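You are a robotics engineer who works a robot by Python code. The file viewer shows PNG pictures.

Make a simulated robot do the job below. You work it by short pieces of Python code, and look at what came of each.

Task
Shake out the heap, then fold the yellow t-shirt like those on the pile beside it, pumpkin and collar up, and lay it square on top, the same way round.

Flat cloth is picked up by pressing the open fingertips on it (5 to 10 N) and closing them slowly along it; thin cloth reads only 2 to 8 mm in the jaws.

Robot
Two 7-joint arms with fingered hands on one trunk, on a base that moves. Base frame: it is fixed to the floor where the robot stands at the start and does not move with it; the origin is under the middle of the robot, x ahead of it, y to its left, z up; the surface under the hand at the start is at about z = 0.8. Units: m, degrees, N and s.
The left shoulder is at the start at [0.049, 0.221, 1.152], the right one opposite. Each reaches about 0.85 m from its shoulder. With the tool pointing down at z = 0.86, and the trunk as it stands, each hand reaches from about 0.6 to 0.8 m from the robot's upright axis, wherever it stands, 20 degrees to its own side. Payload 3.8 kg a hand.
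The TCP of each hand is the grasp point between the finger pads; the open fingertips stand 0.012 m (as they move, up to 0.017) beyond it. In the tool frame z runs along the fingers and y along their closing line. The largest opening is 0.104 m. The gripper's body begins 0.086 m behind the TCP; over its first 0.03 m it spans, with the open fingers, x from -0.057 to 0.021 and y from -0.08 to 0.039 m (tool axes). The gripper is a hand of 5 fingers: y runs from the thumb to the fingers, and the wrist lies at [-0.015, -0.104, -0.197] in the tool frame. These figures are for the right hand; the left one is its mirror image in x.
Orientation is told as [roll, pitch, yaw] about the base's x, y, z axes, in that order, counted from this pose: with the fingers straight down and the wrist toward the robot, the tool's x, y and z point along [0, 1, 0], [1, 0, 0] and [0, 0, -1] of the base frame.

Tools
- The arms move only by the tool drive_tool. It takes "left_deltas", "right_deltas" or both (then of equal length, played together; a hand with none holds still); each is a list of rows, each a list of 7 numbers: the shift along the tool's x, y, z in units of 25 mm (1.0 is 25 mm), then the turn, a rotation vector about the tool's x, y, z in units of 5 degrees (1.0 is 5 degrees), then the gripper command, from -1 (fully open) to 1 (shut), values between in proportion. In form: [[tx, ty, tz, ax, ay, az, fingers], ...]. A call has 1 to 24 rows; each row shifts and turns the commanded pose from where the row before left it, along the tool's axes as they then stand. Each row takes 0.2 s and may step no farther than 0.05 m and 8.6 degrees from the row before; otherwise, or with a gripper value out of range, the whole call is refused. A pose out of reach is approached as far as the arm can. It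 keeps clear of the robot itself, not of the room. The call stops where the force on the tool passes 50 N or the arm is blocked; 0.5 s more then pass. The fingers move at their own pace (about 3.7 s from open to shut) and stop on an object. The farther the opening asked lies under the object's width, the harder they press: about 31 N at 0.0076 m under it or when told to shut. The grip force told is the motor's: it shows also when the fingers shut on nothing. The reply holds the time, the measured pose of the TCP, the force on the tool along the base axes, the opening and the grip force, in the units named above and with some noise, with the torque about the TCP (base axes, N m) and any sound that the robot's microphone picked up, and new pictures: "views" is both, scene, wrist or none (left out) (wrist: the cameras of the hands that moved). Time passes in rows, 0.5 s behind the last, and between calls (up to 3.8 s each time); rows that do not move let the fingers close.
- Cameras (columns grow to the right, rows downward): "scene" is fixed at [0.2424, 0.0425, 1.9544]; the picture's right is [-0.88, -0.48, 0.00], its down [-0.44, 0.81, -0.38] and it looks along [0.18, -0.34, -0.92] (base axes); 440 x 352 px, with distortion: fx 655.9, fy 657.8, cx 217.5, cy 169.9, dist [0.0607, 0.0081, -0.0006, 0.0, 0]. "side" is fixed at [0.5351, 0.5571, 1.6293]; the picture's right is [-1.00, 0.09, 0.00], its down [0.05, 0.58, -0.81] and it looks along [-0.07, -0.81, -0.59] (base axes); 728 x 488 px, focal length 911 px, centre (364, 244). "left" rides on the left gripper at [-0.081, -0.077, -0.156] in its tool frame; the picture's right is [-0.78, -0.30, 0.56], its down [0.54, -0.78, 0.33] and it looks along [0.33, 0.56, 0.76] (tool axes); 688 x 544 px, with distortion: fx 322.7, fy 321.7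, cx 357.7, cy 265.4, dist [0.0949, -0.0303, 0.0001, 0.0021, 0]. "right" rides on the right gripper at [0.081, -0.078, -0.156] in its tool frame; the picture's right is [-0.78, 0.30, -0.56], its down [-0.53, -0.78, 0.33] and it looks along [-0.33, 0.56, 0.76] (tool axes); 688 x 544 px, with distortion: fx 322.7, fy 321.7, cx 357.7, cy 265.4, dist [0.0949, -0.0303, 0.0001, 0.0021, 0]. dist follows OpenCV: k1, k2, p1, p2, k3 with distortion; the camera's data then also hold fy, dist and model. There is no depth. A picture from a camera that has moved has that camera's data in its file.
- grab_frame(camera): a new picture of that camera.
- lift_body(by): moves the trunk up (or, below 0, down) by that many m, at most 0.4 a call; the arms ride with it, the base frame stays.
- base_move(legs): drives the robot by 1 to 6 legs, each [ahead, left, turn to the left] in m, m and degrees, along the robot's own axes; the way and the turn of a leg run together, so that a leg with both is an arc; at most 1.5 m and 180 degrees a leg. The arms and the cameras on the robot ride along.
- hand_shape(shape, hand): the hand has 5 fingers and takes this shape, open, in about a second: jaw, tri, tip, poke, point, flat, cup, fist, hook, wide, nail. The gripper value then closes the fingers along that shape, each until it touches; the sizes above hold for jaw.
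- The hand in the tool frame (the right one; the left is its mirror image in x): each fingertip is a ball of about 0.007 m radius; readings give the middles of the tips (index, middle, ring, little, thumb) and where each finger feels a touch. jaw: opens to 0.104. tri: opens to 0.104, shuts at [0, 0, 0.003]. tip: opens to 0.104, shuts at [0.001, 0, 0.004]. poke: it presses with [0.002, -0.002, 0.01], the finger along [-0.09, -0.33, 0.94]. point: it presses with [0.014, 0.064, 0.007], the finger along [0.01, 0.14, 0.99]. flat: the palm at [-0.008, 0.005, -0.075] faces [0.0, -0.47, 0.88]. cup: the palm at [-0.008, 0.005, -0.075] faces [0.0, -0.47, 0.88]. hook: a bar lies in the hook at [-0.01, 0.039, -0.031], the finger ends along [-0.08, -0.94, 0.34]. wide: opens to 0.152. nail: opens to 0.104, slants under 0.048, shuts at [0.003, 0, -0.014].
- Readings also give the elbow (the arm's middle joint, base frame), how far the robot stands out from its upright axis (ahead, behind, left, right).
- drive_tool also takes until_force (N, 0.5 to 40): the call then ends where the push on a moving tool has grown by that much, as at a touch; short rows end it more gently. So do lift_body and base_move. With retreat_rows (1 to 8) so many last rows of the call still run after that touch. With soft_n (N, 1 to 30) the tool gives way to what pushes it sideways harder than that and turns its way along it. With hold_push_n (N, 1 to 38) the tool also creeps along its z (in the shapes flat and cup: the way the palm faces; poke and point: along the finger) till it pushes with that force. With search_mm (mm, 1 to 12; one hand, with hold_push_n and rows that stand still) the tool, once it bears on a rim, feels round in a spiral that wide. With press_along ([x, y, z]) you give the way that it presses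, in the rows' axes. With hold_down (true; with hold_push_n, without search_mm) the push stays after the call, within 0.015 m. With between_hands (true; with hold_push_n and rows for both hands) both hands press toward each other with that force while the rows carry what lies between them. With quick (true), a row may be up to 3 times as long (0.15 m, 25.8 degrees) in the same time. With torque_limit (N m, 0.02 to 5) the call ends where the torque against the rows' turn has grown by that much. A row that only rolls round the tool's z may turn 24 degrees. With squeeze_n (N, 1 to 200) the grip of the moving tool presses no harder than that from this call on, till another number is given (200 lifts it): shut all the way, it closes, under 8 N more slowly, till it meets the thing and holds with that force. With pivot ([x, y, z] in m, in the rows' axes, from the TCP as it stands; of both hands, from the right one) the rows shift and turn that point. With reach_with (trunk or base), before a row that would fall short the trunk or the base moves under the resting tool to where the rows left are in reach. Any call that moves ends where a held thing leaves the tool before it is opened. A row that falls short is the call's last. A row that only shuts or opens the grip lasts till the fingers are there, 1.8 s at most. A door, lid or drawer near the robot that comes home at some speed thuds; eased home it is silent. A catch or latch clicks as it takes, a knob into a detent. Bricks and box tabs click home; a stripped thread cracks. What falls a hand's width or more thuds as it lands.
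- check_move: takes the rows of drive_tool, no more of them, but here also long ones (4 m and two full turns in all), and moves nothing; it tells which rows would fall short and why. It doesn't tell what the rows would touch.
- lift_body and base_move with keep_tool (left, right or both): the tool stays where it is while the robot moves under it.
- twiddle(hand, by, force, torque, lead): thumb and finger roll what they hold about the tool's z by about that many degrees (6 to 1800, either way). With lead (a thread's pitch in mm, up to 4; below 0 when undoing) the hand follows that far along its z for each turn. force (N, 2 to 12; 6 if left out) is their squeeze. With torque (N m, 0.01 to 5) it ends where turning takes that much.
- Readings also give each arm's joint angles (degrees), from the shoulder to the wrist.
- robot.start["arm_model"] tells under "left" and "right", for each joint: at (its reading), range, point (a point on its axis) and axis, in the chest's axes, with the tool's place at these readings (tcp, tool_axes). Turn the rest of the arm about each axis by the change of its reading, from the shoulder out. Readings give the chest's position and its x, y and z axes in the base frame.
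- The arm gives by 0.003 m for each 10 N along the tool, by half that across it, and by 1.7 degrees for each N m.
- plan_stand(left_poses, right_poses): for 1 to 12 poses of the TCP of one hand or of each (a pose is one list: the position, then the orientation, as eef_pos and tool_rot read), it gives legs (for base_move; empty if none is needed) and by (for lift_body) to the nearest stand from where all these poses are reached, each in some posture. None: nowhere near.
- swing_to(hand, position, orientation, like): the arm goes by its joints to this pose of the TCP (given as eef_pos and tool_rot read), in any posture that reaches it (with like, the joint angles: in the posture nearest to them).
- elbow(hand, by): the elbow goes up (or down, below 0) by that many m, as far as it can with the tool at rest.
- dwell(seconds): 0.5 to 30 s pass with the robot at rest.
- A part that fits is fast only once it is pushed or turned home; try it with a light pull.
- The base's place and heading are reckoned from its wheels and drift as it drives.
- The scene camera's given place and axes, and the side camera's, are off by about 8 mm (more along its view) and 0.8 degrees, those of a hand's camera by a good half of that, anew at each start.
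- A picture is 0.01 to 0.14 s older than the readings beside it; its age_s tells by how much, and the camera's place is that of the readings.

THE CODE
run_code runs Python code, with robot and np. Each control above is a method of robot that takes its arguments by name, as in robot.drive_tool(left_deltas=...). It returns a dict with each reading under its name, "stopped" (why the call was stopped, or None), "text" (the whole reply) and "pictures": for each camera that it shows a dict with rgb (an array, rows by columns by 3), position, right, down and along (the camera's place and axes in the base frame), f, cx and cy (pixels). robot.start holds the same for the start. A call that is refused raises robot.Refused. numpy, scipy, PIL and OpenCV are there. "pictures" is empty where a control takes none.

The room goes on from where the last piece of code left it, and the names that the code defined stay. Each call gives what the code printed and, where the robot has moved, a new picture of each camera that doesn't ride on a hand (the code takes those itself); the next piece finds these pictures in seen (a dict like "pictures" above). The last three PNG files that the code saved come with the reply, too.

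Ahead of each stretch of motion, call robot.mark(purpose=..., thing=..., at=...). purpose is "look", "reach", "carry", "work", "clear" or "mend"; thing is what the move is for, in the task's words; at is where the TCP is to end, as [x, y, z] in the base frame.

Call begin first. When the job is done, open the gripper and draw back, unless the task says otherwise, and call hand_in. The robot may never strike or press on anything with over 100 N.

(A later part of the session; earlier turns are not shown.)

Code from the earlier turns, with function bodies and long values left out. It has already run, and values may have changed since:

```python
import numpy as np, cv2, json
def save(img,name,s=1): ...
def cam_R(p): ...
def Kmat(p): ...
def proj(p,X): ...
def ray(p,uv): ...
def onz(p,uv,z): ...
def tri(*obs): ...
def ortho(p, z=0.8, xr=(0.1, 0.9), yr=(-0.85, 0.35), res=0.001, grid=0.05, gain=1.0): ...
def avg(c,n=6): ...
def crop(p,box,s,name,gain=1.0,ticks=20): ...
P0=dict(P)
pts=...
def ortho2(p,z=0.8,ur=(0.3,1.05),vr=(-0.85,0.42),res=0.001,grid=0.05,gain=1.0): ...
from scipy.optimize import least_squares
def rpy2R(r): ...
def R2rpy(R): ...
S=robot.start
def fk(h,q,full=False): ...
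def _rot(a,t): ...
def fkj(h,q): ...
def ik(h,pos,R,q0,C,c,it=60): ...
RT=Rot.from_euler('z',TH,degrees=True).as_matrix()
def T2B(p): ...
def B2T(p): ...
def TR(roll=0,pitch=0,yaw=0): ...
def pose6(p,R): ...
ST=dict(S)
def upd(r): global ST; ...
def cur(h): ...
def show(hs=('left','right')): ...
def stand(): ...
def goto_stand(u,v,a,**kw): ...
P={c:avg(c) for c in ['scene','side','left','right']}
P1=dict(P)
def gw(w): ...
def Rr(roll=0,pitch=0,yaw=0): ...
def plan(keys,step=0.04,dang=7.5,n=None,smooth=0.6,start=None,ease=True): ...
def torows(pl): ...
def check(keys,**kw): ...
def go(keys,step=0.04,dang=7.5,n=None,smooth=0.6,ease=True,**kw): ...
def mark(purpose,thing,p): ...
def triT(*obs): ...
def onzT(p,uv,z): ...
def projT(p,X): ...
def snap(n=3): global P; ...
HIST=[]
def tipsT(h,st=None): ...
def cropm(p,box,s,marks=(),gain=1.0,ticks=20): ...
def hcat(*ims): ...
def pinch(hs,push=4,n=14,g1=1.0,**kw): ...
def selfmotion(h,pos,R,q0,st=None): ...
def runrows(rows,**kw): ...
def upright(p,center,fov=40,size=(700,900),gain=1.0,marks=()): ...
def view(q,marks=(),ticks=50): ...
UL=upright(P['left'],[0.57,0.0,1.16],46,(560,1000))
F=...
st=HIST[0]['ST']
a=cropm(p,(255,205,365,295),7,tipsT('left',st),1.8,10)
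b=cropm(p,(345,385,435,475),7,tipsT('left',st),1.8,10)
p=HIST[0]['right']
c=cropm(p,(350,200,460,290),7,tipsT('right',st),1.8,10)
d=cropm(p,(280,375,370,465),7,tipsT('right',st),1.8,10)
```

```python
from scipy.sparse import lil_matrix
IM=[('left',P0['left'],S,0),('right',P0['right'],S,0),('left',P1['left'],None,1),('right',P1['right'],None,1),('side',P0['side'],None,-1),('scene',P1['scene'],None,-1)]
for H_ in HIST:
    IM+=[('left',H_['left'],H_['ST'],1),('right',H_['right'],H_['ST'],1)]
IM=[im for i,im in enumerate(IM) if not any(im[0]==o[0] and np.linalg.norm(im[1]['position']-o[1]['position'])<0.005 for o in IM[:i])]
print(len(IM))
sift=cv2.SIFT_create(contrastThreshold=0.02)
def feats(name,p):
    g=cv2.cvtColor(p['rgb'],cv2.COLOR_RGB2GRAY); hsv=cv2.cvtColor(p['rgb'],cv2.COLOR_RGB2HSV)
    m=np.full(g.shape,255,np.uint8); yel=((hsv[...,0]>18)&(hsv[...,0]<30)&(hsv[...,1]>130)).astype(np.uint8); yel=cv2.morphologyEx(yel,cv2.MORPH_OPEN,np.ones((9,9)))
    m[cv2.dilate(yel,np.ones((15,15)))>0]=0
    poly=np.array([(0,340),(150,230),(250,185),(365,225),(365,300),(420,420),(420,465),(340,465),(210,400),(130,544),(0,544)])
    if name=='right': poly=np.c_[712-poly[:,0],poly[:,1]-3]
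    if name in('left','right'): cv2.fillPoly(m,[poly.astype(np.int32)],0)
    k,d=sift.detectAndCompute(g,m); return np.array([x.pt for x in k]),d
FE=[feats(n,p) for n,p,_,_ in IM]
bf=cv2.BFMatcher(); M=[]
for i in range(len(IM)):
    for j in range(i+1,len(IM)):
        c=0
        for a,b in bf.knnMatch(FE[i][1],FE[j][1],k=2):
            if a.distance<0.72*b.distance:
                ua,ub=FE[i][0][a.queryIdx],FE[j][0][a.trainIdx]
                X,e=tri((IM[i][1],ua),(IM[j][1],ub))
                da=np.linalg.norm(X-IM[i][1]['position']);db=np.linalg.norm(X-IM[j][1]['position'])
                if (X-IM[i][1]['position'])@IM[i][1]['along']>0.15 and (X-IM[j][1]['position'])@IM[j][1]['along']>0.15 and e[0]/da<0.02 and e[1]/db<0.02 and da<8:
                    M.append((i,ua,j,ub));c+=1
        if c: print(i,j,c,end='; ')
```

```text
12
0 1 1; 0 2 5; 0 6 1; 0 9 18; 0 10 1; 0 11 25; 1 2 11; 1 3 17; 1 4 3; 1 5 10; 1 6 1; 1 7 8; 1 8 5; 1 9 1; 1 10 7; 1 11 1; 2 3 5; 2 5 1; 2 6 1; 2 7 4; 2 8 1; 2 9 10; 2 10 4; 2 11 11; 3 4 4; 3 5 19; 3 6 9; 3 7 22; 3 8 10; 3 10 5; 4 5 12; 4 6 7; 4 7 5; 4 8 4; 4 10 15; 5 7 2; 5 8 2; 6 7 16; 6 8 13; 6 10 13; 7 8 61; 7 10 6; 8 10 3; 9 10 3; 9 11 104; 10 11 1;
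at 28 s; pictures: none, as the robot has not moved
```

```python
def corr(name,p,x,stand_=1):
    """corrected camera; x: dict of corrections"""
    q=dict(p);R=cam_R(p);d=x[name]
    q['position']=p['position']+R.T@d[:3];R2=cv2.Rodrigues(np.array(d[3:6],float))[0]@R
    if stand_==0:
        o=x['odo'];Rz=_rot(np.array([0,0,1.]),o[2]);q['position']=Rz@q['position']+[o[0],o[1],0];R2=R2@Rz.T
    q['right'],q['down'],q['along']=R2;return q
def unp(v): return dict(left=v[0:6],right=v[6:12],side=v[12:18],scene=v[18:24],odo=v[24:27])
def ncam(p,uv): return cam_R(p)@ray(p,uv)
H0=HIST[0];TB=lambda h,st:[T2B(t) for t in tipsT(h,st)]
KN=[('left',H0['left'],TB('left',H0['ST'])[i],uv,1.0) for i,uv in enumerate([(338.8,242.5),(320.8,255.7),(299.8,265.7),(264,271.5),(394.5,433.5)])]
KN+=[('right',H0['right'],TB('right',H0['ST'])[i],uv,1.0) for i,uv in enumerate([(372.6,238.3),(390.8,252),(412.3,262.2),(449,268),(316,429.5)])]
tr=TB('right',H0['ST'])
KN+=[('side',H0['side'],tr[0],(227.3,270),2.5),('side',H0['side'],tr[4],(311.3,284),2.5),('scene',H0['scene'],tr[0],(144,96.3),2),('scene',H0['scene'],tr[4],(186,142.5),2),('left',H0['left'],tr[0],(500,156),2.5),('left',H0['left'],tr[4],(553,207),2.5)]
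MAN=[]
for k in ['collarFar','collarNear','heapTip1']:
    o=pts[k]; MAN+=[(4,o['side'],5,o['scene']),(4,o['side'],1,o['right']),(5,o['scene'],1,o['right'])]
MAN+=[(4,pts['collarFar']['side'],3,(257.3,159)),(4,pts['collarFar']['side'],2,(597,105)),(5,pts['collarFar']['scene'],2,(597,105)),(4,pts['heapTip1']['side'],2,(499,270.3)),(4,pts['heapTip1']['side'],7,(70,530)),(5,pts['heapTip1']['scene'],7,(70,530))]
MM=M+MAN*3
I=np.array([m[0] for m in MM]);J=np.array([m[2] for m in MM])
NA=np.array([ncam(IM[m[0]][1],m[1]) for m in MM]);NB=np.array([ncam(IM[m[2]][1],m[3]) for m in MM])
def res(v):
    x=unp(v);cs=[corr(n,p,x,s) for n,p,_,s in IM]
    Rs=np.array([[c['right'],c['down'],c['along']] for c in cs]);ps=np.array([c['position'] for c in cs])
    # small pose error of each hand picture
    e=v[27:].reshape(-1,6)
    for i in range(len(IM)):
        if IM[i][3]>=0: ps[i]=ps[i]+e[i,:3];Rs[i]=cv2.Rodrigues(e[i,3:].copy())[0]@Rs[i]
    a=np.einsum('nji,nj->ni',Rs[I],NA);b=np.einsum('nji,nj->ni',Rs[J],NB);t=ps[J]-ps[I];t/=np.linalg.norm(t,axis=1)[:,None]
    na=np.cross(t,a);nb=np.cross(t,b)
    r=np.einsum('ni,ni->n',na,b)/np.sqrt((na**2).sum(1)+(nb**2).sum(1))/0.002
    r=np.sign(r)*np.sqrt(np.log1p(r*r))
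    k=np.concatenate([(proj(corr(n,p,x),X)-np.array(uv))/s for n,p,X,uv,s in KN])
    pr=np.r_[v[0:3]/.004,v[3:6]/.006,v[6:9]/.004,v[9:12]/.006,v[12:15]/.012,v[15:18]/.014,v[18:21]/.012,v[21:24]/.014,v[24:26]/.006,v[26]/.01,(e/np.array([.002]*3+[.003]*3)).ravel()]
    return np.r_[r,k,pr]
sol=least_squares(res,np.zeros(27+6*len(IM)),x_scale=0.005)
CX=unp(sol.x)
for k,v in CX.items(): print(k,np.round(v,4))
r_=res(sol.x);print(np.median(np.abs(r_[:len(MM)])),np.median(np.abs(res(sol.x*0)[:len(MM)])),r_[len(MM):len(MM)+2*len(KN)].round(1))
def CC(Pd): 
    o={c:corr(c,Pd[c],CX) for c in ['scene','side','left','right']}; o['ST']=Pd.get('ST'); return o
Q=CC(P1);Q0={c:corr(c,P0[c],CX,0 if c in('left','right') else 1) for c in P0}
for k in ['collarFar','collarNear','shFar','heapTip1']: print(k,triT(*[(Q0[c],uv) for c,uv in pts[k].items()]))
QH=CC(HIST[0])
print('table corners',triT((Q['side'],(253,112.5)),(Q0['side'],(253,112.5)),(QH['left'],(607,139))), triT((Q['side'],(576,165)),(Q['right'],(421,486))))
```

```text
left [ 0.0002  0.0005  0.0038  0.0129 -0.0076 -0.0069]
right [-0.0002  0.0074  0.0049 -0.0023 -0.0024  0.0029]
side [ 0.0084 -0.0018 -0.0053  0.0021  0.0008  0.0018]
scene [ 0.0025 -0.0033  0.0047  0.0047 -0.0112  0.0005]
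odo [ 0.0002 -0.0017 -0.0044]
0.382664134697585 1.2221348978949755 [ 0.  -0.2 -0.5  0.1 -1.5  0.5 -0.8  1.2  0.8 -1.5 -0.5  0.1  0.1 -0.8
  0.4  1.2 -0.4  0.2  0.3  0.2 -0.  -0.6 -0.2 -0.3  0.8  0.5  0.3 -0.3
  1.8  0.9  1.3  0.8]
collarFar (array([ 0.6573, -0.2411,  0.8298]), array([0.0009, 0.0009, 0.0017]))
collarNear (array([ 0.5516, -0.2407,  0.8328]), array([0.001 , 0.0013, 0.0004]))
shFar (array([ 0.7076, -0.2639,  0.8255]), array([0.0016, 0.0014, 0.0009]))
heapTip1 (array([ 0.5524, -0.0598,  0.8017]), array([0.001 , 0.0011, 0.0006]))
table corners (array([ 0.9722, -0.6936,  0.8021]), array([0.0059, 0.0059, 0.0119])) (array([ 0.3513, -0.6888,  0.8093]), array([0.0018, 0.0018]))
at 28 s; pictures: none, as the robot has not moved
```

```python
RAW=[]
def snap(n=3):
    global P
    raw={c:avg(c,n) for c in ['scene','side','left','right']}; raw['ST']=dict(ST); RAW.append(raw); P=CC(raw); return P
old=HIST[-1]; P=CC(old)
def fromU(uv):
    d=ray(UL,uv); return tuple(proj(old['left'],old['left']['position']+d))
for k,o in F.items():
    oo=[(P['left'],fromU(uv)) if p is UL else (P['side'] if p is old['side'] else P['scene'],uv) for p,uv in o]
    print(k,triT(*oo))
k={'left':[([0.635,0.12,1.16],Rr(-85,0,-22),gw(0.085)),([0.628,0.055,1.155],Rr(-85,0,-40),gw(0.06))]}
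check(k);check({'left':k['left']+[([0.585,-0.005,1.155],None)]})
```

```text
farseam (array([ 0.5692, -0.0073,  1.1842]), array([0.0033, 0.0033]))
farseam edge (array([ 0.5818, -0.0201,  1.1824]), array([0.004, 0.004]))
far hemline edge (array([ 0.599 , -0.0204,  1.0532]), array([0.003, 0.003]))
far hemline (array([5.8220e-01, 1.0000e-04, 1.0671e+00]), array([0.0006, 0.0006]))
near hemline (array([0.5488, 0.0495, 1.087 ]), array([0.0049, 0.003 , 0.0024]))
armpit (array([0.5364, 0.0249, 1.107 ]), array([0.0026, 0.0047, 0.0055]))
near seam (array([0.5517, 0.0221, 1.1718]), array([0.0044, 0.0044]))
collar tip (array([0.6003, 0.0014, 1.2585]), array([0.0024, 0.0044, 0.002 ]))
pinch (array([ 0.5542, -0.0472,  1.3027]), array([0.003 , 0.0031, 0.0045]))
7 rows; every row is in reach
left fingertips at the last pose, as now bent (base frame): [[0.615, -0.267, 1.161], [0.616, -0.267, 1.144], [0.621, -0.266, 1.128], [0.638, -0.255, 1.114], [0.566, -0.16, 1.155]]
9 rows; every row is in reach
left fingertips at the last pose, as now bent (base frame): [[0.551, -0.303, 1.161], [0.552, -0.304, 1.144], [0.557, -0.302, 1.127], [0.574, -0.291, 1.114], [0.502, -0.197, 1.155]]
at 29 s; pictures: scene, side
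```

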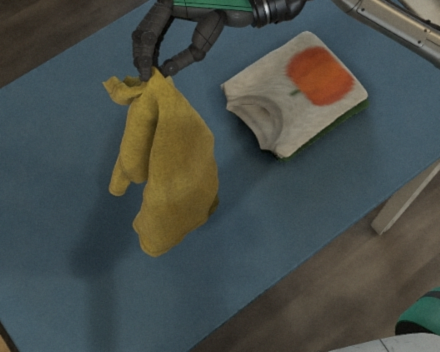

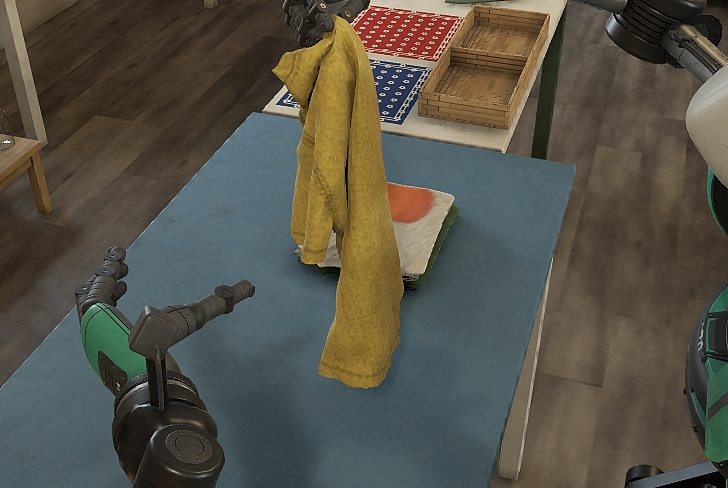

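```python
mark('reach','yellow t-shirt, left shoulder',[0.632,0.055,1.155])
k={'left':[([0.635,0.12,1.16],Rr(-85,0,-24),gw(0.085)),([0.632,0.055,1.155],Rr(-85,0,-45),gw(0.06))]}
r=go(k,step=0.035);show()
Pprev=P;snap()
mk=[[0.5692,-0.0073,1.1842],[0.5818,-0.0201,1.1824],[0.599,-0.0204,1.0532],[0.5822,0,1.0671],[0.5488,0.0495,1.087],[0.5517,0.0221,1.1718]]
UL=upright(P['left'],[0.57,-0.02,1.15],70,(800,1000))
save(hcat(view(UL,mk),cropm(P['right'],(290,260,540,544),3,mk)),'a.png')
```

```text
t 31.0 stopped None
left T [0.6322 0.0545 1.1545] rpy [-85.    0.1 -45. ] F [-0.9 -0.6  2. ] w 0.0492 gf 0.0 q [89.6, 12.8, -54.5, 29.1, 142.0, -87.6, 5.5] elb [0.37 0.31 1.13]
right T [ 0.5511 -0.0396  1.289 ] rpy [ 65.  -20.5  29.8] F [ 0.6 -0.8 -0.4] w 0.0032 gf 30.6 q [-67.2, 123.5, 97.3, 87.7, 160.8, -49.8, 1.4] elb [ 0.26 -0.41  1.2 ]
at 31 s; pictures: scene, side, a.png
```

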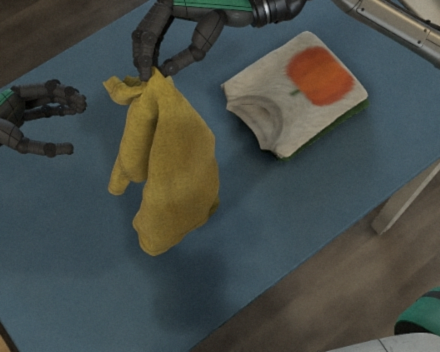

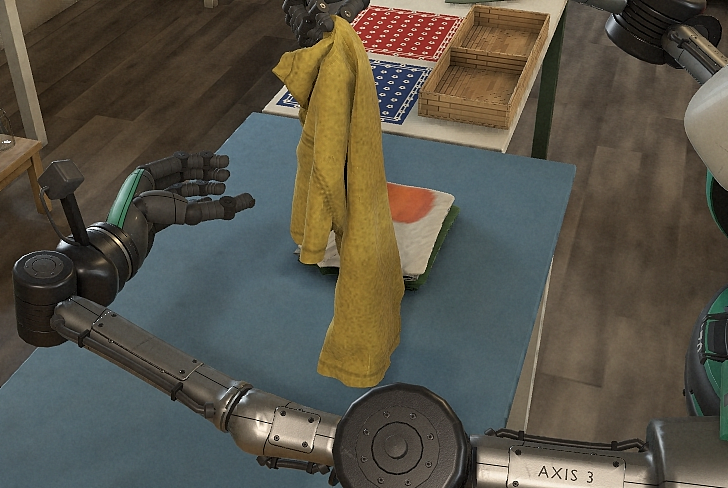

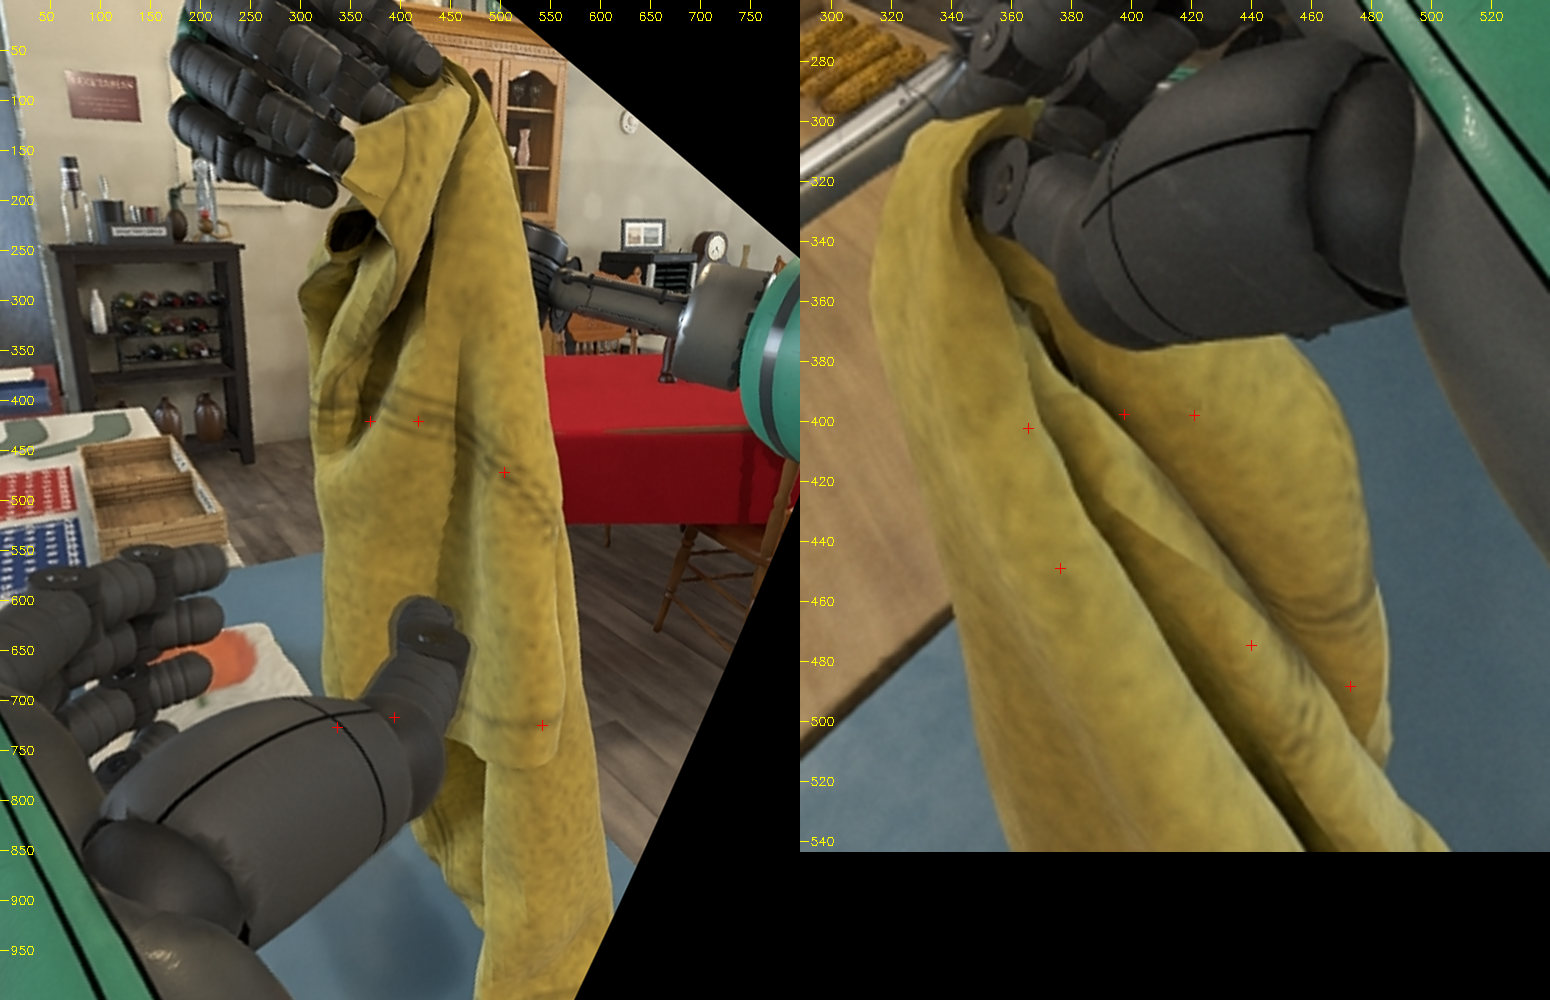

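```python
ULp=upright(Pprev['left'],[0.57,-0.02,1.15],40,(600,1000))
US=upright(P['side'],[0.57,-0.02,1.15],20,(600,1000))
UL=upright(P['left'],[0.57,-0.02,1.15],66,(600,1000))
def epi(q1,uv,q2,im,col=(255,0,0)):
    d=ray(q1,uv);X=q1['position']+np.linspace(0.1,1.3,60)[:,None]*d;u=proj(q2,X)
    u=u[np.all(np.abs(u)<3000,1)];cv2.polylines(im,[u.astype(np.int32)],False,col,1)
a,b,c=view(ULp),view(UL),view(US)
save(hcat(a,b,c),'a.png')
print(tipsT('left').round(3), B2T(P['left']['position']))
```

```text
[[0.651 0.029 1.16 ]
 [0.656 0.027 1.142]
 [0.661 0.029 1.127]
 [0.671 0.038 1.114]
 [0.612 0.071 1.155]] [0.68060919 0.2108224  1.24896418]
at 31 s; pictures: a.png
```

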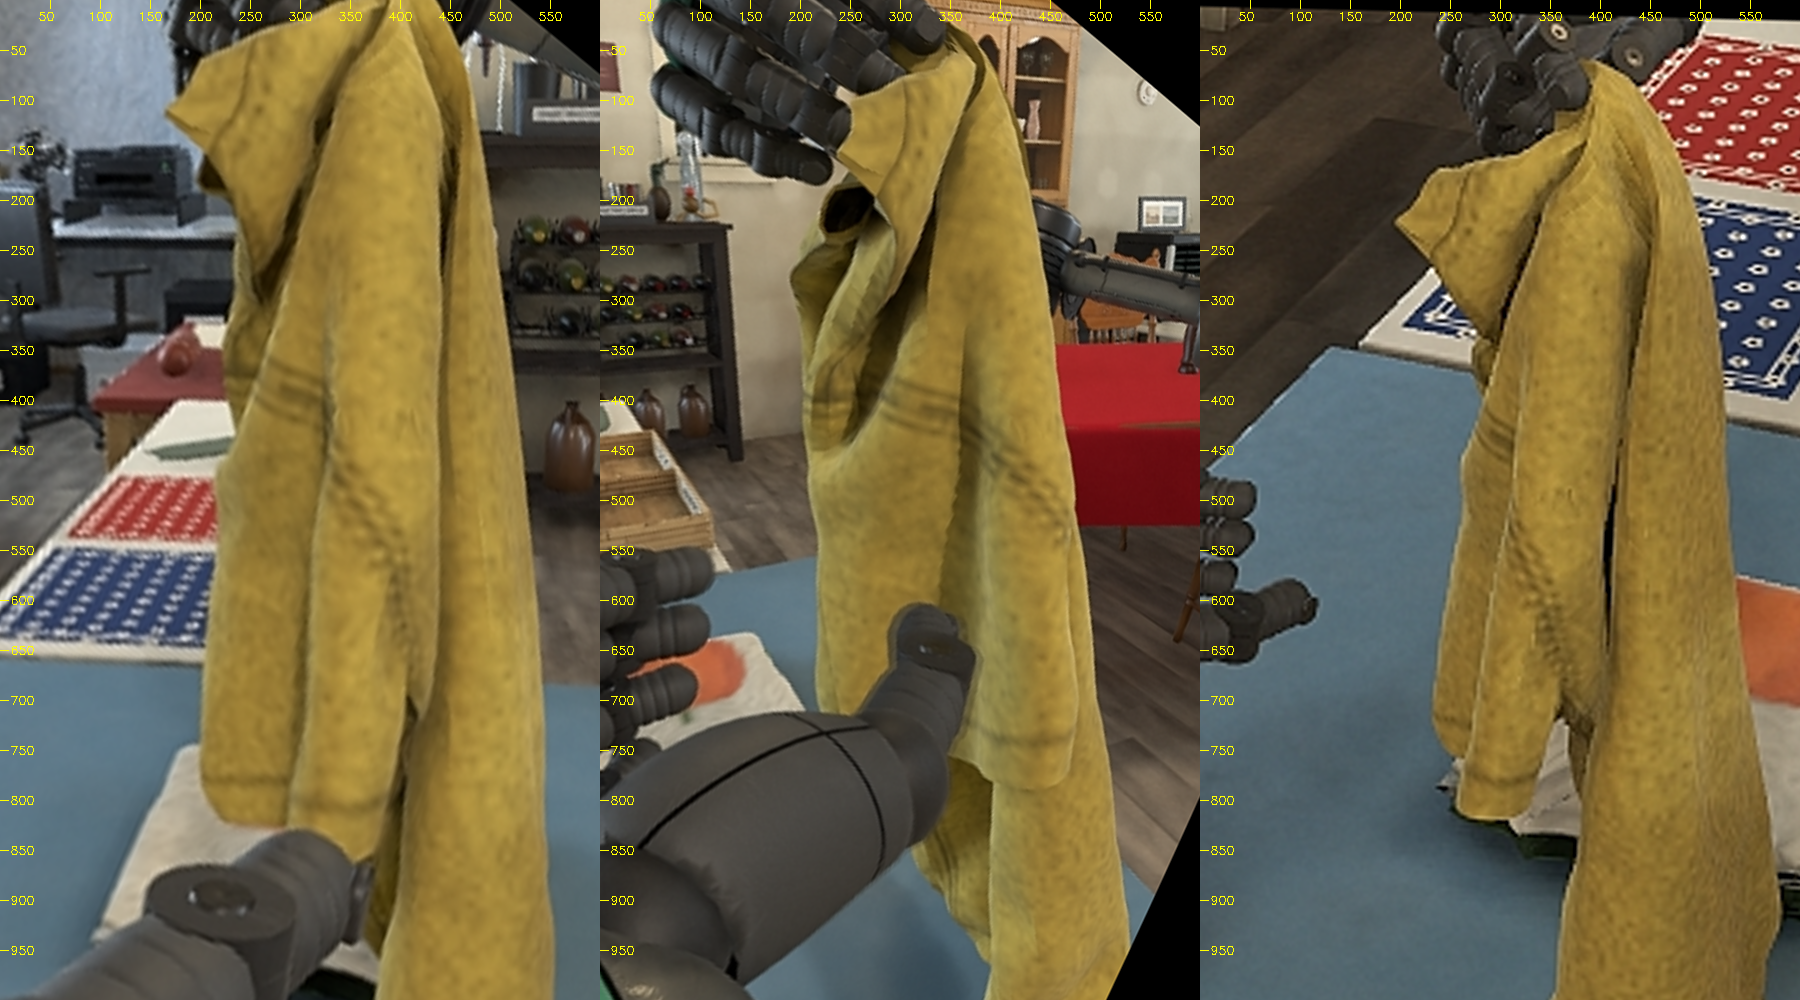

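```python
for k,a,b in [('seam fold',(255,385),(280,395)),('seam mid',(295,403),(320,410)),('seam near',(335,455),(390,450)),('seam near2',(375,530),(440,505)),('bulge',(220,470),(215,465)),('ridge seam',(235,385),(225,405)),('edge low',(203,700),(216,640)),('hem near',(350,803),(440,740)),('collar',(167,113),(237,147))]:
    print(k,triT((ULp,a),(UL,b)))
# slices
def sweep(q1,q2,z,ur,vr,res=0.001,hz=0.012):
    us=np.arange(ur[1],ur[0],-res);vs=np.arange(vr[1],vr[0],-res);zs=np.arange(z-hz,z+hz,0.0008)
    U,V,Z=np.meshgrid(us,vs,zs,indexing='ij');X=np.stack([U,V,Z],-1)
    out=[];ms=[]
    for q in (q1,q2):
        uv=projT(q,X).astype(np.float32).reshape(len(us),-1,2)
        hsv=cv2.cvtColor(q['rgb'],cv2.COLOR_RGB2HSV);m=((hsv[...,0]>15)&(hsv[...,0]<33)&(hsv[...,1]>110)).astype(np.float32)
        ms.append(cv2.remap(m,uv[...,0],uv[...,1],cv2.INTER_LINEAR).reshape(U.shape).mean(-1))
    return ms
ims=[]
for z in [1.16,1.13]:
    m=sweep(ULp,UL,z,(0.48,0.68),(-0.12,0.08),hz=0.002)+sweep(P['side'],P['scene'],z,(0.48,0.68),(-0.12,0.08),hz=0.002)
    im=(np.stack([m[0],m[1],m[2]*0.5+m[3]*0.5],-1)*255).astype(np.uint8);im=cv2.resize(im,None,fx=4,fy=4)
    for i in range(0,800,80):
        cv2.line(im,(i,0),(i,800),(90,90,90),1);cv2.line(im,(0,i),(800,i),(90,90,90),1);cv2.putText(im,'%.2f'%(0.08-i/4000),(i+2,12),0,0.4,(255,128,0));cv2.putText(im,'%.2f'%(0.68-i/4000),(2,i-2),0,0.4,(255,128,0))
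    ims.append(im)
save(hcat(*ims),'a.png')
```

```text
seam fold (array([ 0.5814, -0.011 ,  1.1886]), array([0.0025, 0.0025]))
seam mid (array([ 0.5695, -0.006 ,  1.1842]), array([0.0019, 0.0019]))
seam near (array([0.5561, 0.016 , 1.1751]), array([0.0018, 0.0018]))
seam near2 (array([0.5444, 0.0279, 1.1586]), array([0.002, 0.002]))
bulge (array([ 0.5959, -0.036 ,  1.158 ]), array([0.0038, 0.0038]))
ridge seam (array([ 0.5914, -0.0356,  1.1822]), array([0.0013, 0.0013]))
edge low (array([ 0.6004, -0.0326,  1.0855]), array([0.0069, 0.0069]))
hem near (array([0.5496, 0.0438, 1.0855]), array([0.0009, 0.0009]))
collar (array([0.6011, 0.0077, 1.2612]), array([0.001, 0.001]))
at 31 s; pictures: a.png
```

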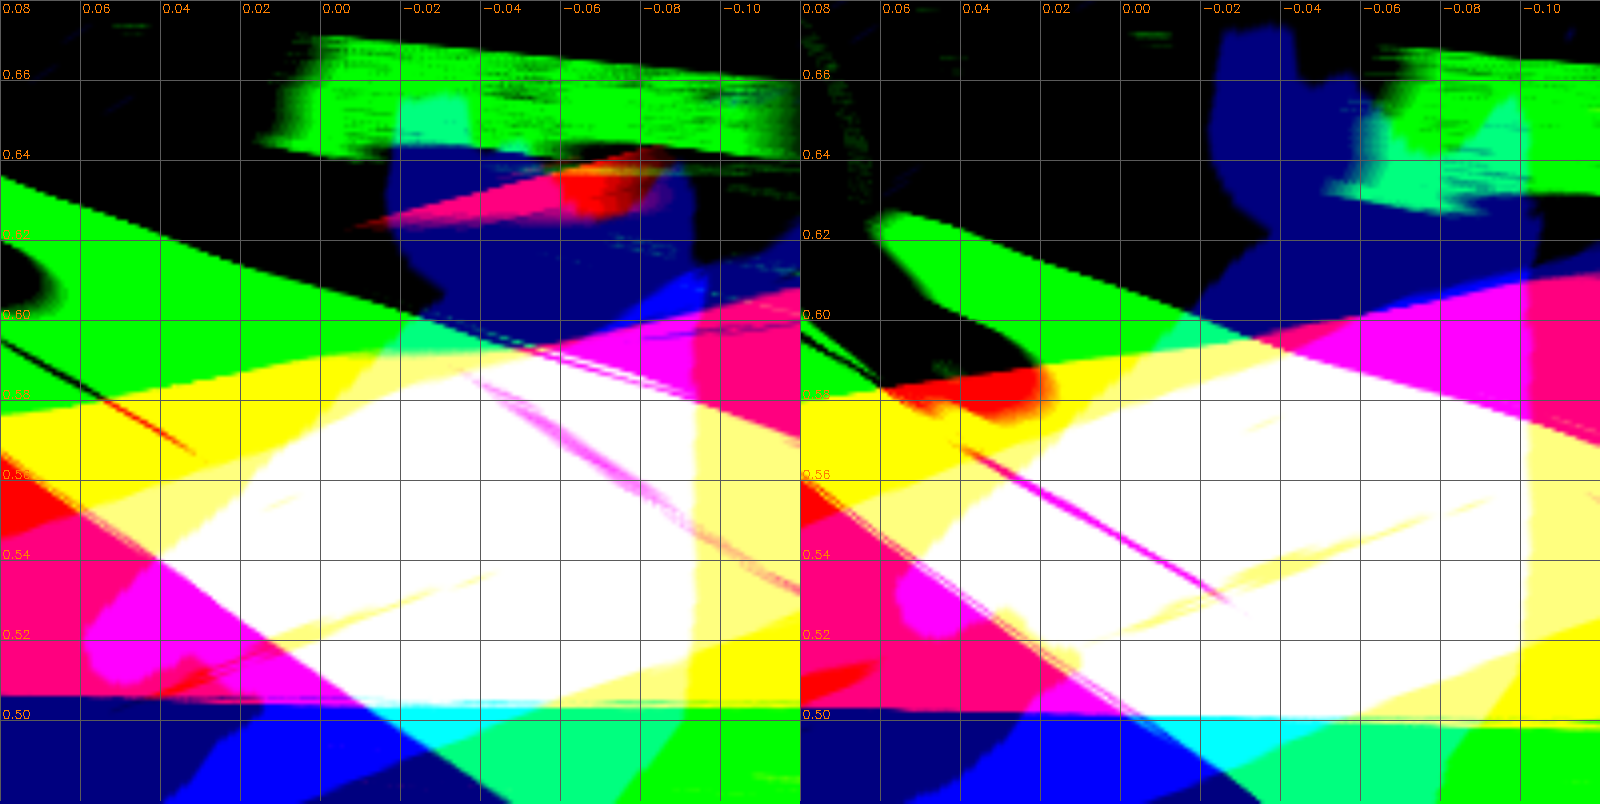

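```python
mark('reach','yellow t-shirt, left shoulder',[0.576,-0.032,1.148])
k={'left':[([0.622,0.012,1.15],Rr(-85,0,-45),gw(0.068)),([0.576,-0.032,1.148],Rr(-85,0,-45),gw(0.068))]}
r=go(k,step=0.02);show(['left'])
snap(2);UL=upright(P['left'],[0.57,-0.03,1.15],80,(800,800));a=view(UL,tipsT('left'))
save(hcat(a,cropm(P['side'],(220,20,400,290),3,tipsT('left'))),'a.png')
```

```text
t 32.9 stopped None
left T [ 0.5756 -0.0316  1.1485] rpy [-85.    0.  -44.9] F [-0.8 -0.7  1.6] w 0.067 gf 0.0 q [79.4, 18.3, -54.2, 61.2, 137.9, -67.3, 15.9] elb [0.36 0.33 1.08]
at 33 s; pictures: scene, side, a.png
```

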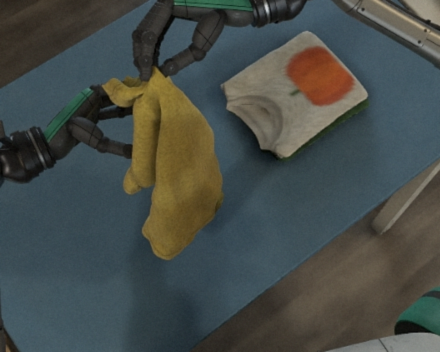

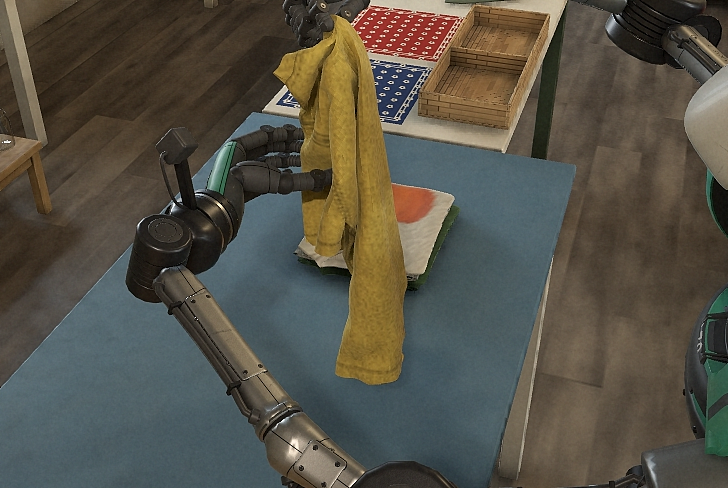

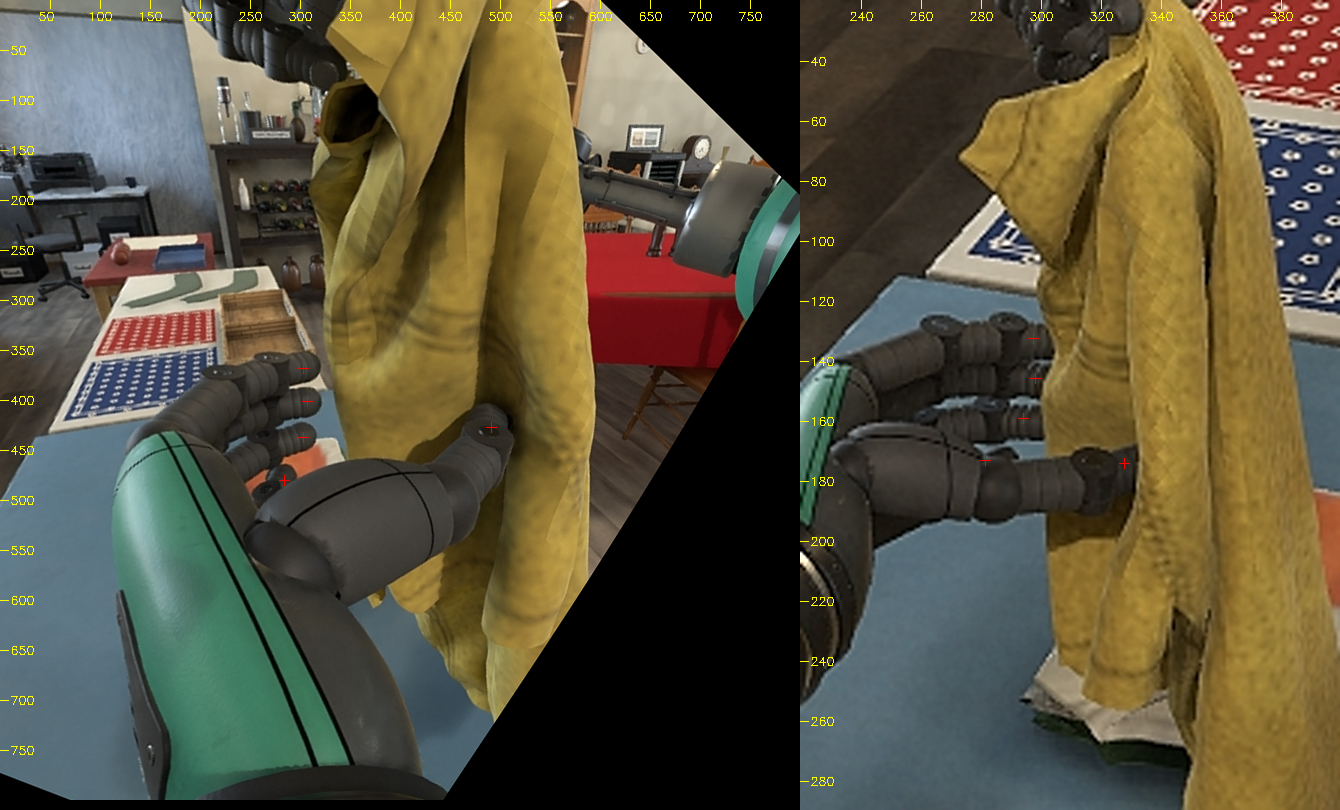

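```python
r=go({'left':[([0.571,-0.038,1.148],None,gw(0.045)),([0.571,-0.038,1.148],None,gw(0.044))]},n=4)
r=pinch(['left'],0,n=8);show(['left']);print(ST['left_fingertips'])
snap(2);UL=upright(P['left'],[0.57,-0.03,1.15],80,(800,800));a=view(UL,tipsT('left'))
save(hcat(a,cropm(P['side'],(220,20,400,290),3,tipsT('left'))),'a.png')
```

```text
| left_mean force: [-1.15, -0.29, 1.78] | right_mean force: [0.28, -0.85, -0.37]
t 39.3 stopped None
left T [ 0.5715 -0.038   1.1476] rpy [-85.    0.  -44.9] F [-1.  -0.6  1.8] w 0.0084 gf 30.9 q [79.0, 18.2, -54.3, 62.5, 137.5, -66.3, 16.4] elb [0.36 0.33 1.08]
[[-0.0064, 0.0158, 0.0038], [0.0108, 0.014, 0.004], [0.027, 0.0082, 0.0022], [0.0425, 0.0102, -0.0117], [-0.0029, -0.0008, -0.0013]]
at 39 s; pictures: scene, side, a.png
```

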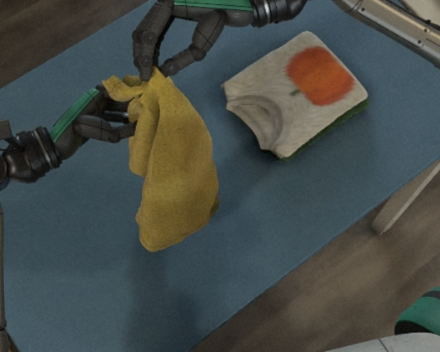

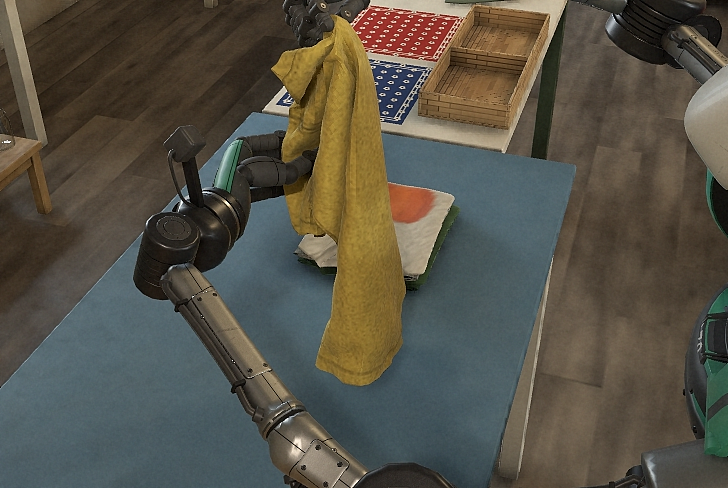

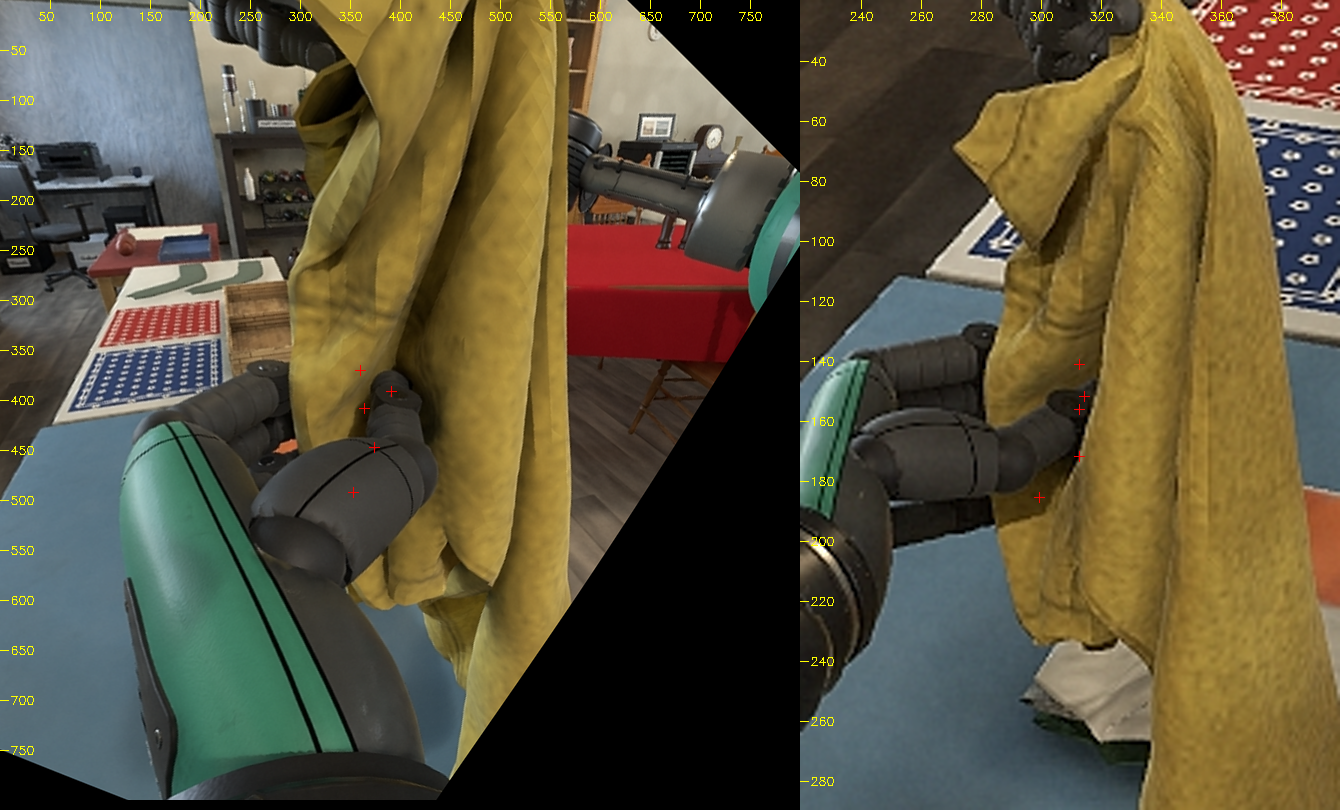

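```python
print(cur('right')[1].round(2))
k={'right':[([0.551,-0.045,1.295],None,gw(0.03)),([0.53,-0.12,1.32],Rr(68,-15,20),gw(0.06)),([0.50,-0.21,1.26],Rr(75,-8,10),gw(0.07)),([0.48,-0.27,1.18],Rr(80,0,0),gw(0.07))],
   'left':[([0.571,-0.03,1.16],Rr(-80,0,-42),1),([0.57,0.03,1.23],Rr(-60,-10,-30),1),([0.555,0.06,1.30],Rr(-35,-22,-15),1),([0.55,0.07,1.33],Rr(-15,-30,0),1)]}
check(k,step=0.035)
C=np.array(ST['chest axes']).T;c=np.array(ST['chest position'])
print(ik('left',T2B([0.55,0.07,1.33]),RT@Rr(-15,-30,0),ST['left_joint angles'],C,c,200)[:2])
for q0 in ([75,70,-60,100,150,-30,20],[50,50,-40,100,130,-30,20]):
    q,e,ps=ik('right',T2B([0.55,-0.16,1.03]),RT@Rr(80,0,10),q0,C,c,200);print(q.round(),e,B2T(ps[3]))
```

```text
[[-0.49  0.81 -0.32]
 [ 0.21  0.47  0.86]
 [ 0.85  0.35 -0.4 ]]
14 rows; every row is in reach
left fingertips at the last pose, as now bent (base frame): [[0.539, -0.177, 1.335], [0.545, -0.163, 1.331], [0.548, -0.147, 1.327], [0.552, -0.129, 1.335], [0.526, -0.167, 1.331]]
right fingertips at the last pose, as now bent (base frame): [[0.333, -0.445, 1.189], [0.33, -0.448, 1.17], [0.324, -0.452, 1.155], [0.319, -0.466, 1.141], [0.322, -0.446, 1.18]]
(array([135.09602429,  38.23174257, -80.43589106, 105.32711584,
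        69.49756702, -75.67717336,  74.07534374]), 7.628536696616363e-05)
[ 44.  74. -44.  98. 159. -43.  -4.] 0.0002259212663955359 [ 0.16373669 -0.4526871   1.08149998]
[ 30.  67. -24.  98. 145. -47.   5.] 0.0004132618410196799 [ 0.15917687 -0.4416854   1.04402452]
at 40 s; pictures: scene, side
```

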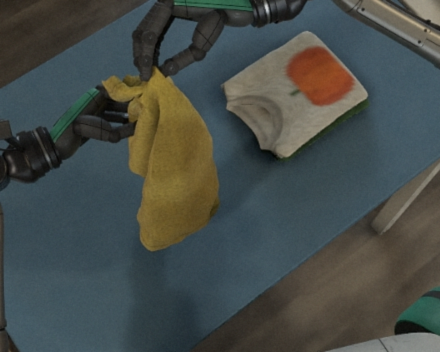

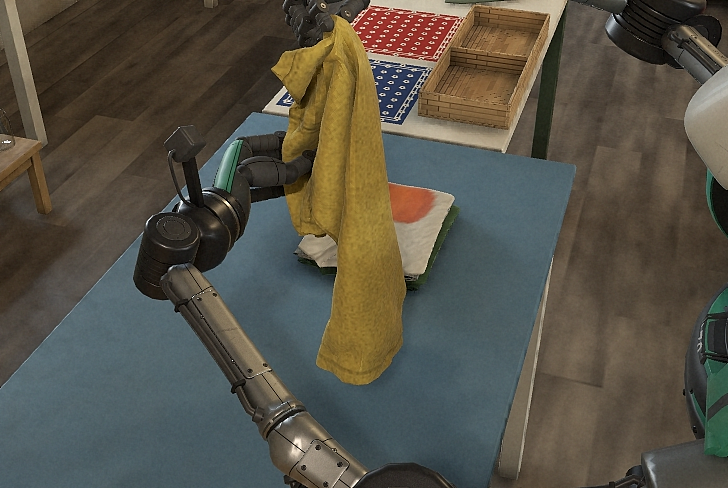

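```python
k={'right':[(None,None,1),(None,None,1),([0.548,-0.05,1.295],None,gw(0.04)),([0.53,-0.12,1.31],Rr(68,-15,20),gw(0.06)),([0.50,-0.21,1.26],Rr(75,-8,10),gw(0.07)),([0.48,-0.27,1.18],Rr(80,0,0),gw(0.07))],
   'left':[([0.572,0.035,1.18],Rr(-70,-5,-35),1),([0.565,0.085,1.25],Rr(-50,-12,-22),1),([0.56,0.09,1.28],Rr(-38,-18,-15),1),([0.555,0.09,1.31],Rr(-28,-24,-8),1),([0.55,0.08,1.325],Rr(-20,-28,-3),1),([0.55,0.07,1.33],Rr(-15,-30,0),1)]}
r=check(k,step=0.03,dang=6)
if 'every row' in r['text']:
    mark('work','yellow t-shirt (shake out)',[0.55,0.07,1.33])
    r=go(k,step=0.03,dang=6);show()
    snap(2);save(P['right']['rgb'],'a.png',1.5);save(P['left']['rgb'],'b.png',1.5)
```

```text
21 rows; every row is in reach
left fingertips at the last pose, as now bent (base frame): [[0.539, -0.177, 1.335], [0.544, -0.163, 1.331], [0.548, -0.147, 1.327], [0.552, -0.129, 1.335], [0.526, -0.167, 1.331]]
right fingertips at the last pose, as now bent (base frame): [[0.332, -0.445, 1.189], [0.33, -0.448, 1.17], [0.324, -0.452, 1.155], [0.319, -0.466, 1.141], [0.322, -0.446, 1.181]]
t 45.0 stopped None
left T [0.5492 0.0697 1.3303] rpy [-15.3 -30.4  -0. ] F [ 0.2  0.6 -0.1] w 0.005 gf 31.0 q [127.9, 37.2, -72.3, 105.8, 65.1, -80.1, 72.3] elb [0.29 0.42 1.28]
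right T [ 0.4791 -0.2706  1.1811] rpy [79.9  0.2  0. ] F [ 0.3 -0.5  0.1] w 0.07 gf 0.0 q [-42.3, 75.5, 65.4, 108.4, 151.1, -52.6, 22.1] elb [ 0.06 -0.47  1.11]
at 45 s; pictures: scene, side, a.png, b.png
```

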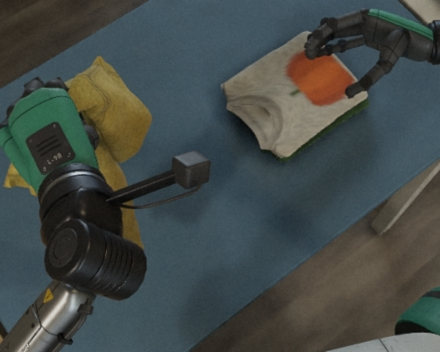

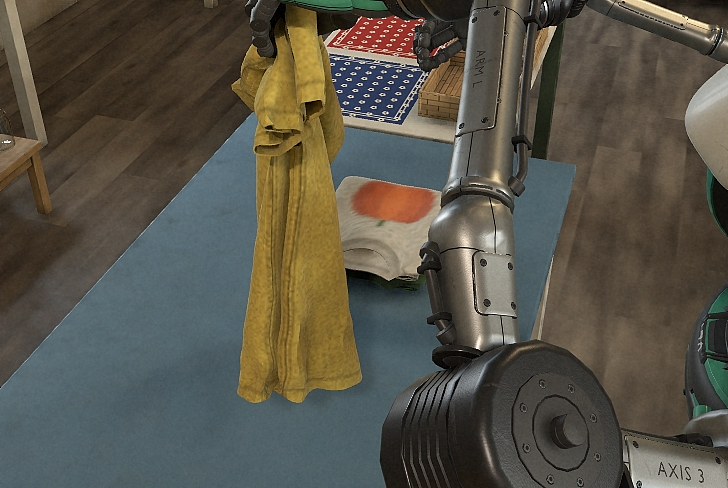

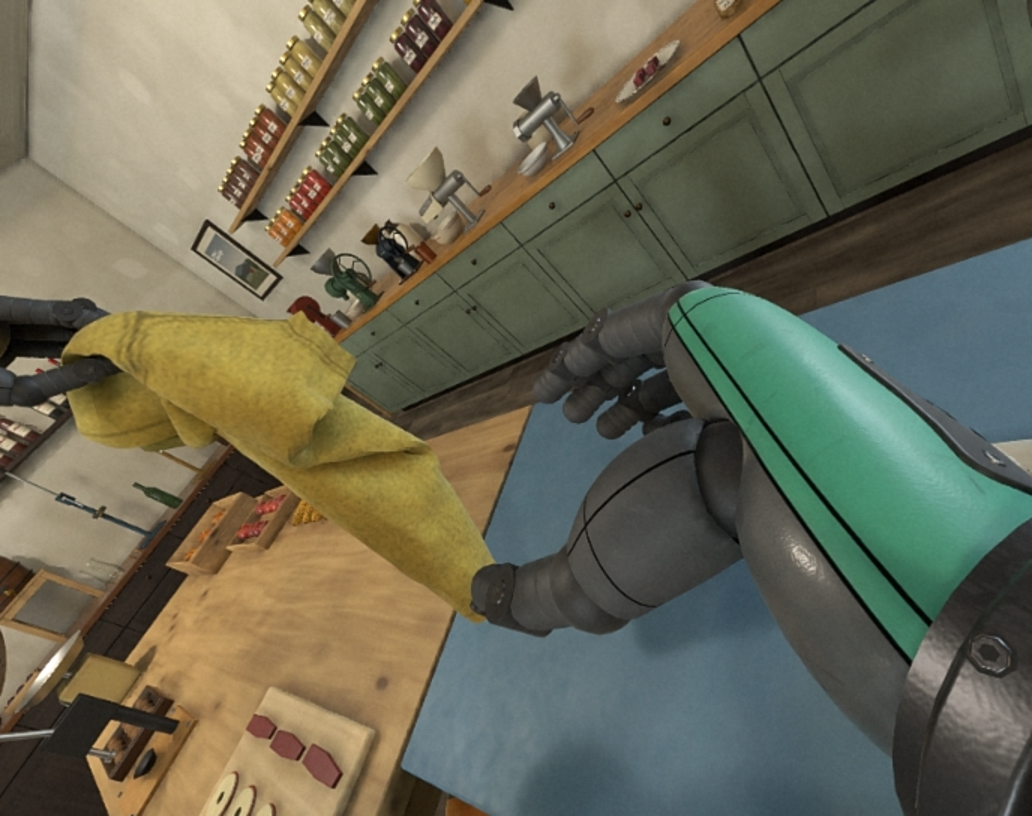

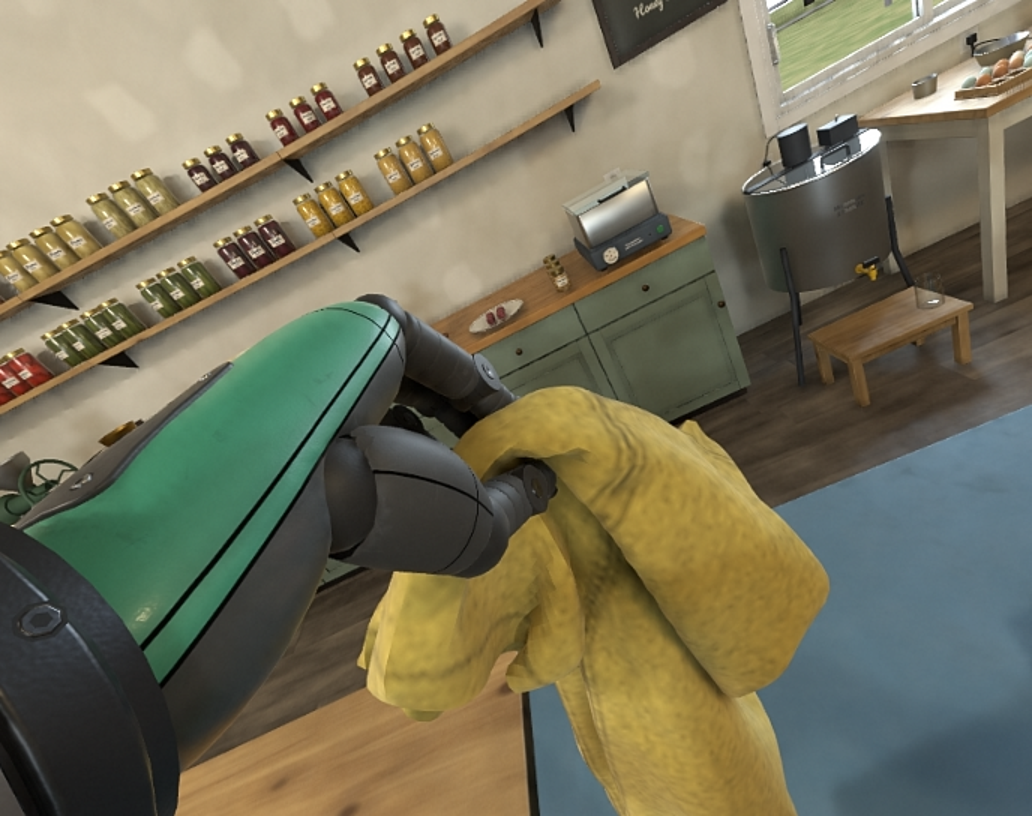

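```python
UR=upright(P['right'],[0.55,0.05,1.17],62,(600,1000))
save(hcat(view(UR,tipsT('left')),cropm(P['side'],(215,0,375,250),4,tipsT('left')),cropm(P['scene'],(0,40,170,260),4.5,tipsT('left'),1.5)),'a.png')
save(cropm(P['left'],(220,220,570,544),3,tipsT('left')),'b.png')
print(ST['left_fingertips']);print(robot.grab_frame(camera='side')['text'])
```

```text
[[-0.0037, 0.0152, 0.0041], [0.0107, 0.0108, 0.004], [0.0275, 0.0053, -0.0001], [0.0419, 0.0068, -0.0117], [-0.0025, 0.0002, -0.0002]]
taken
at 47 s; pictures: b.png
```

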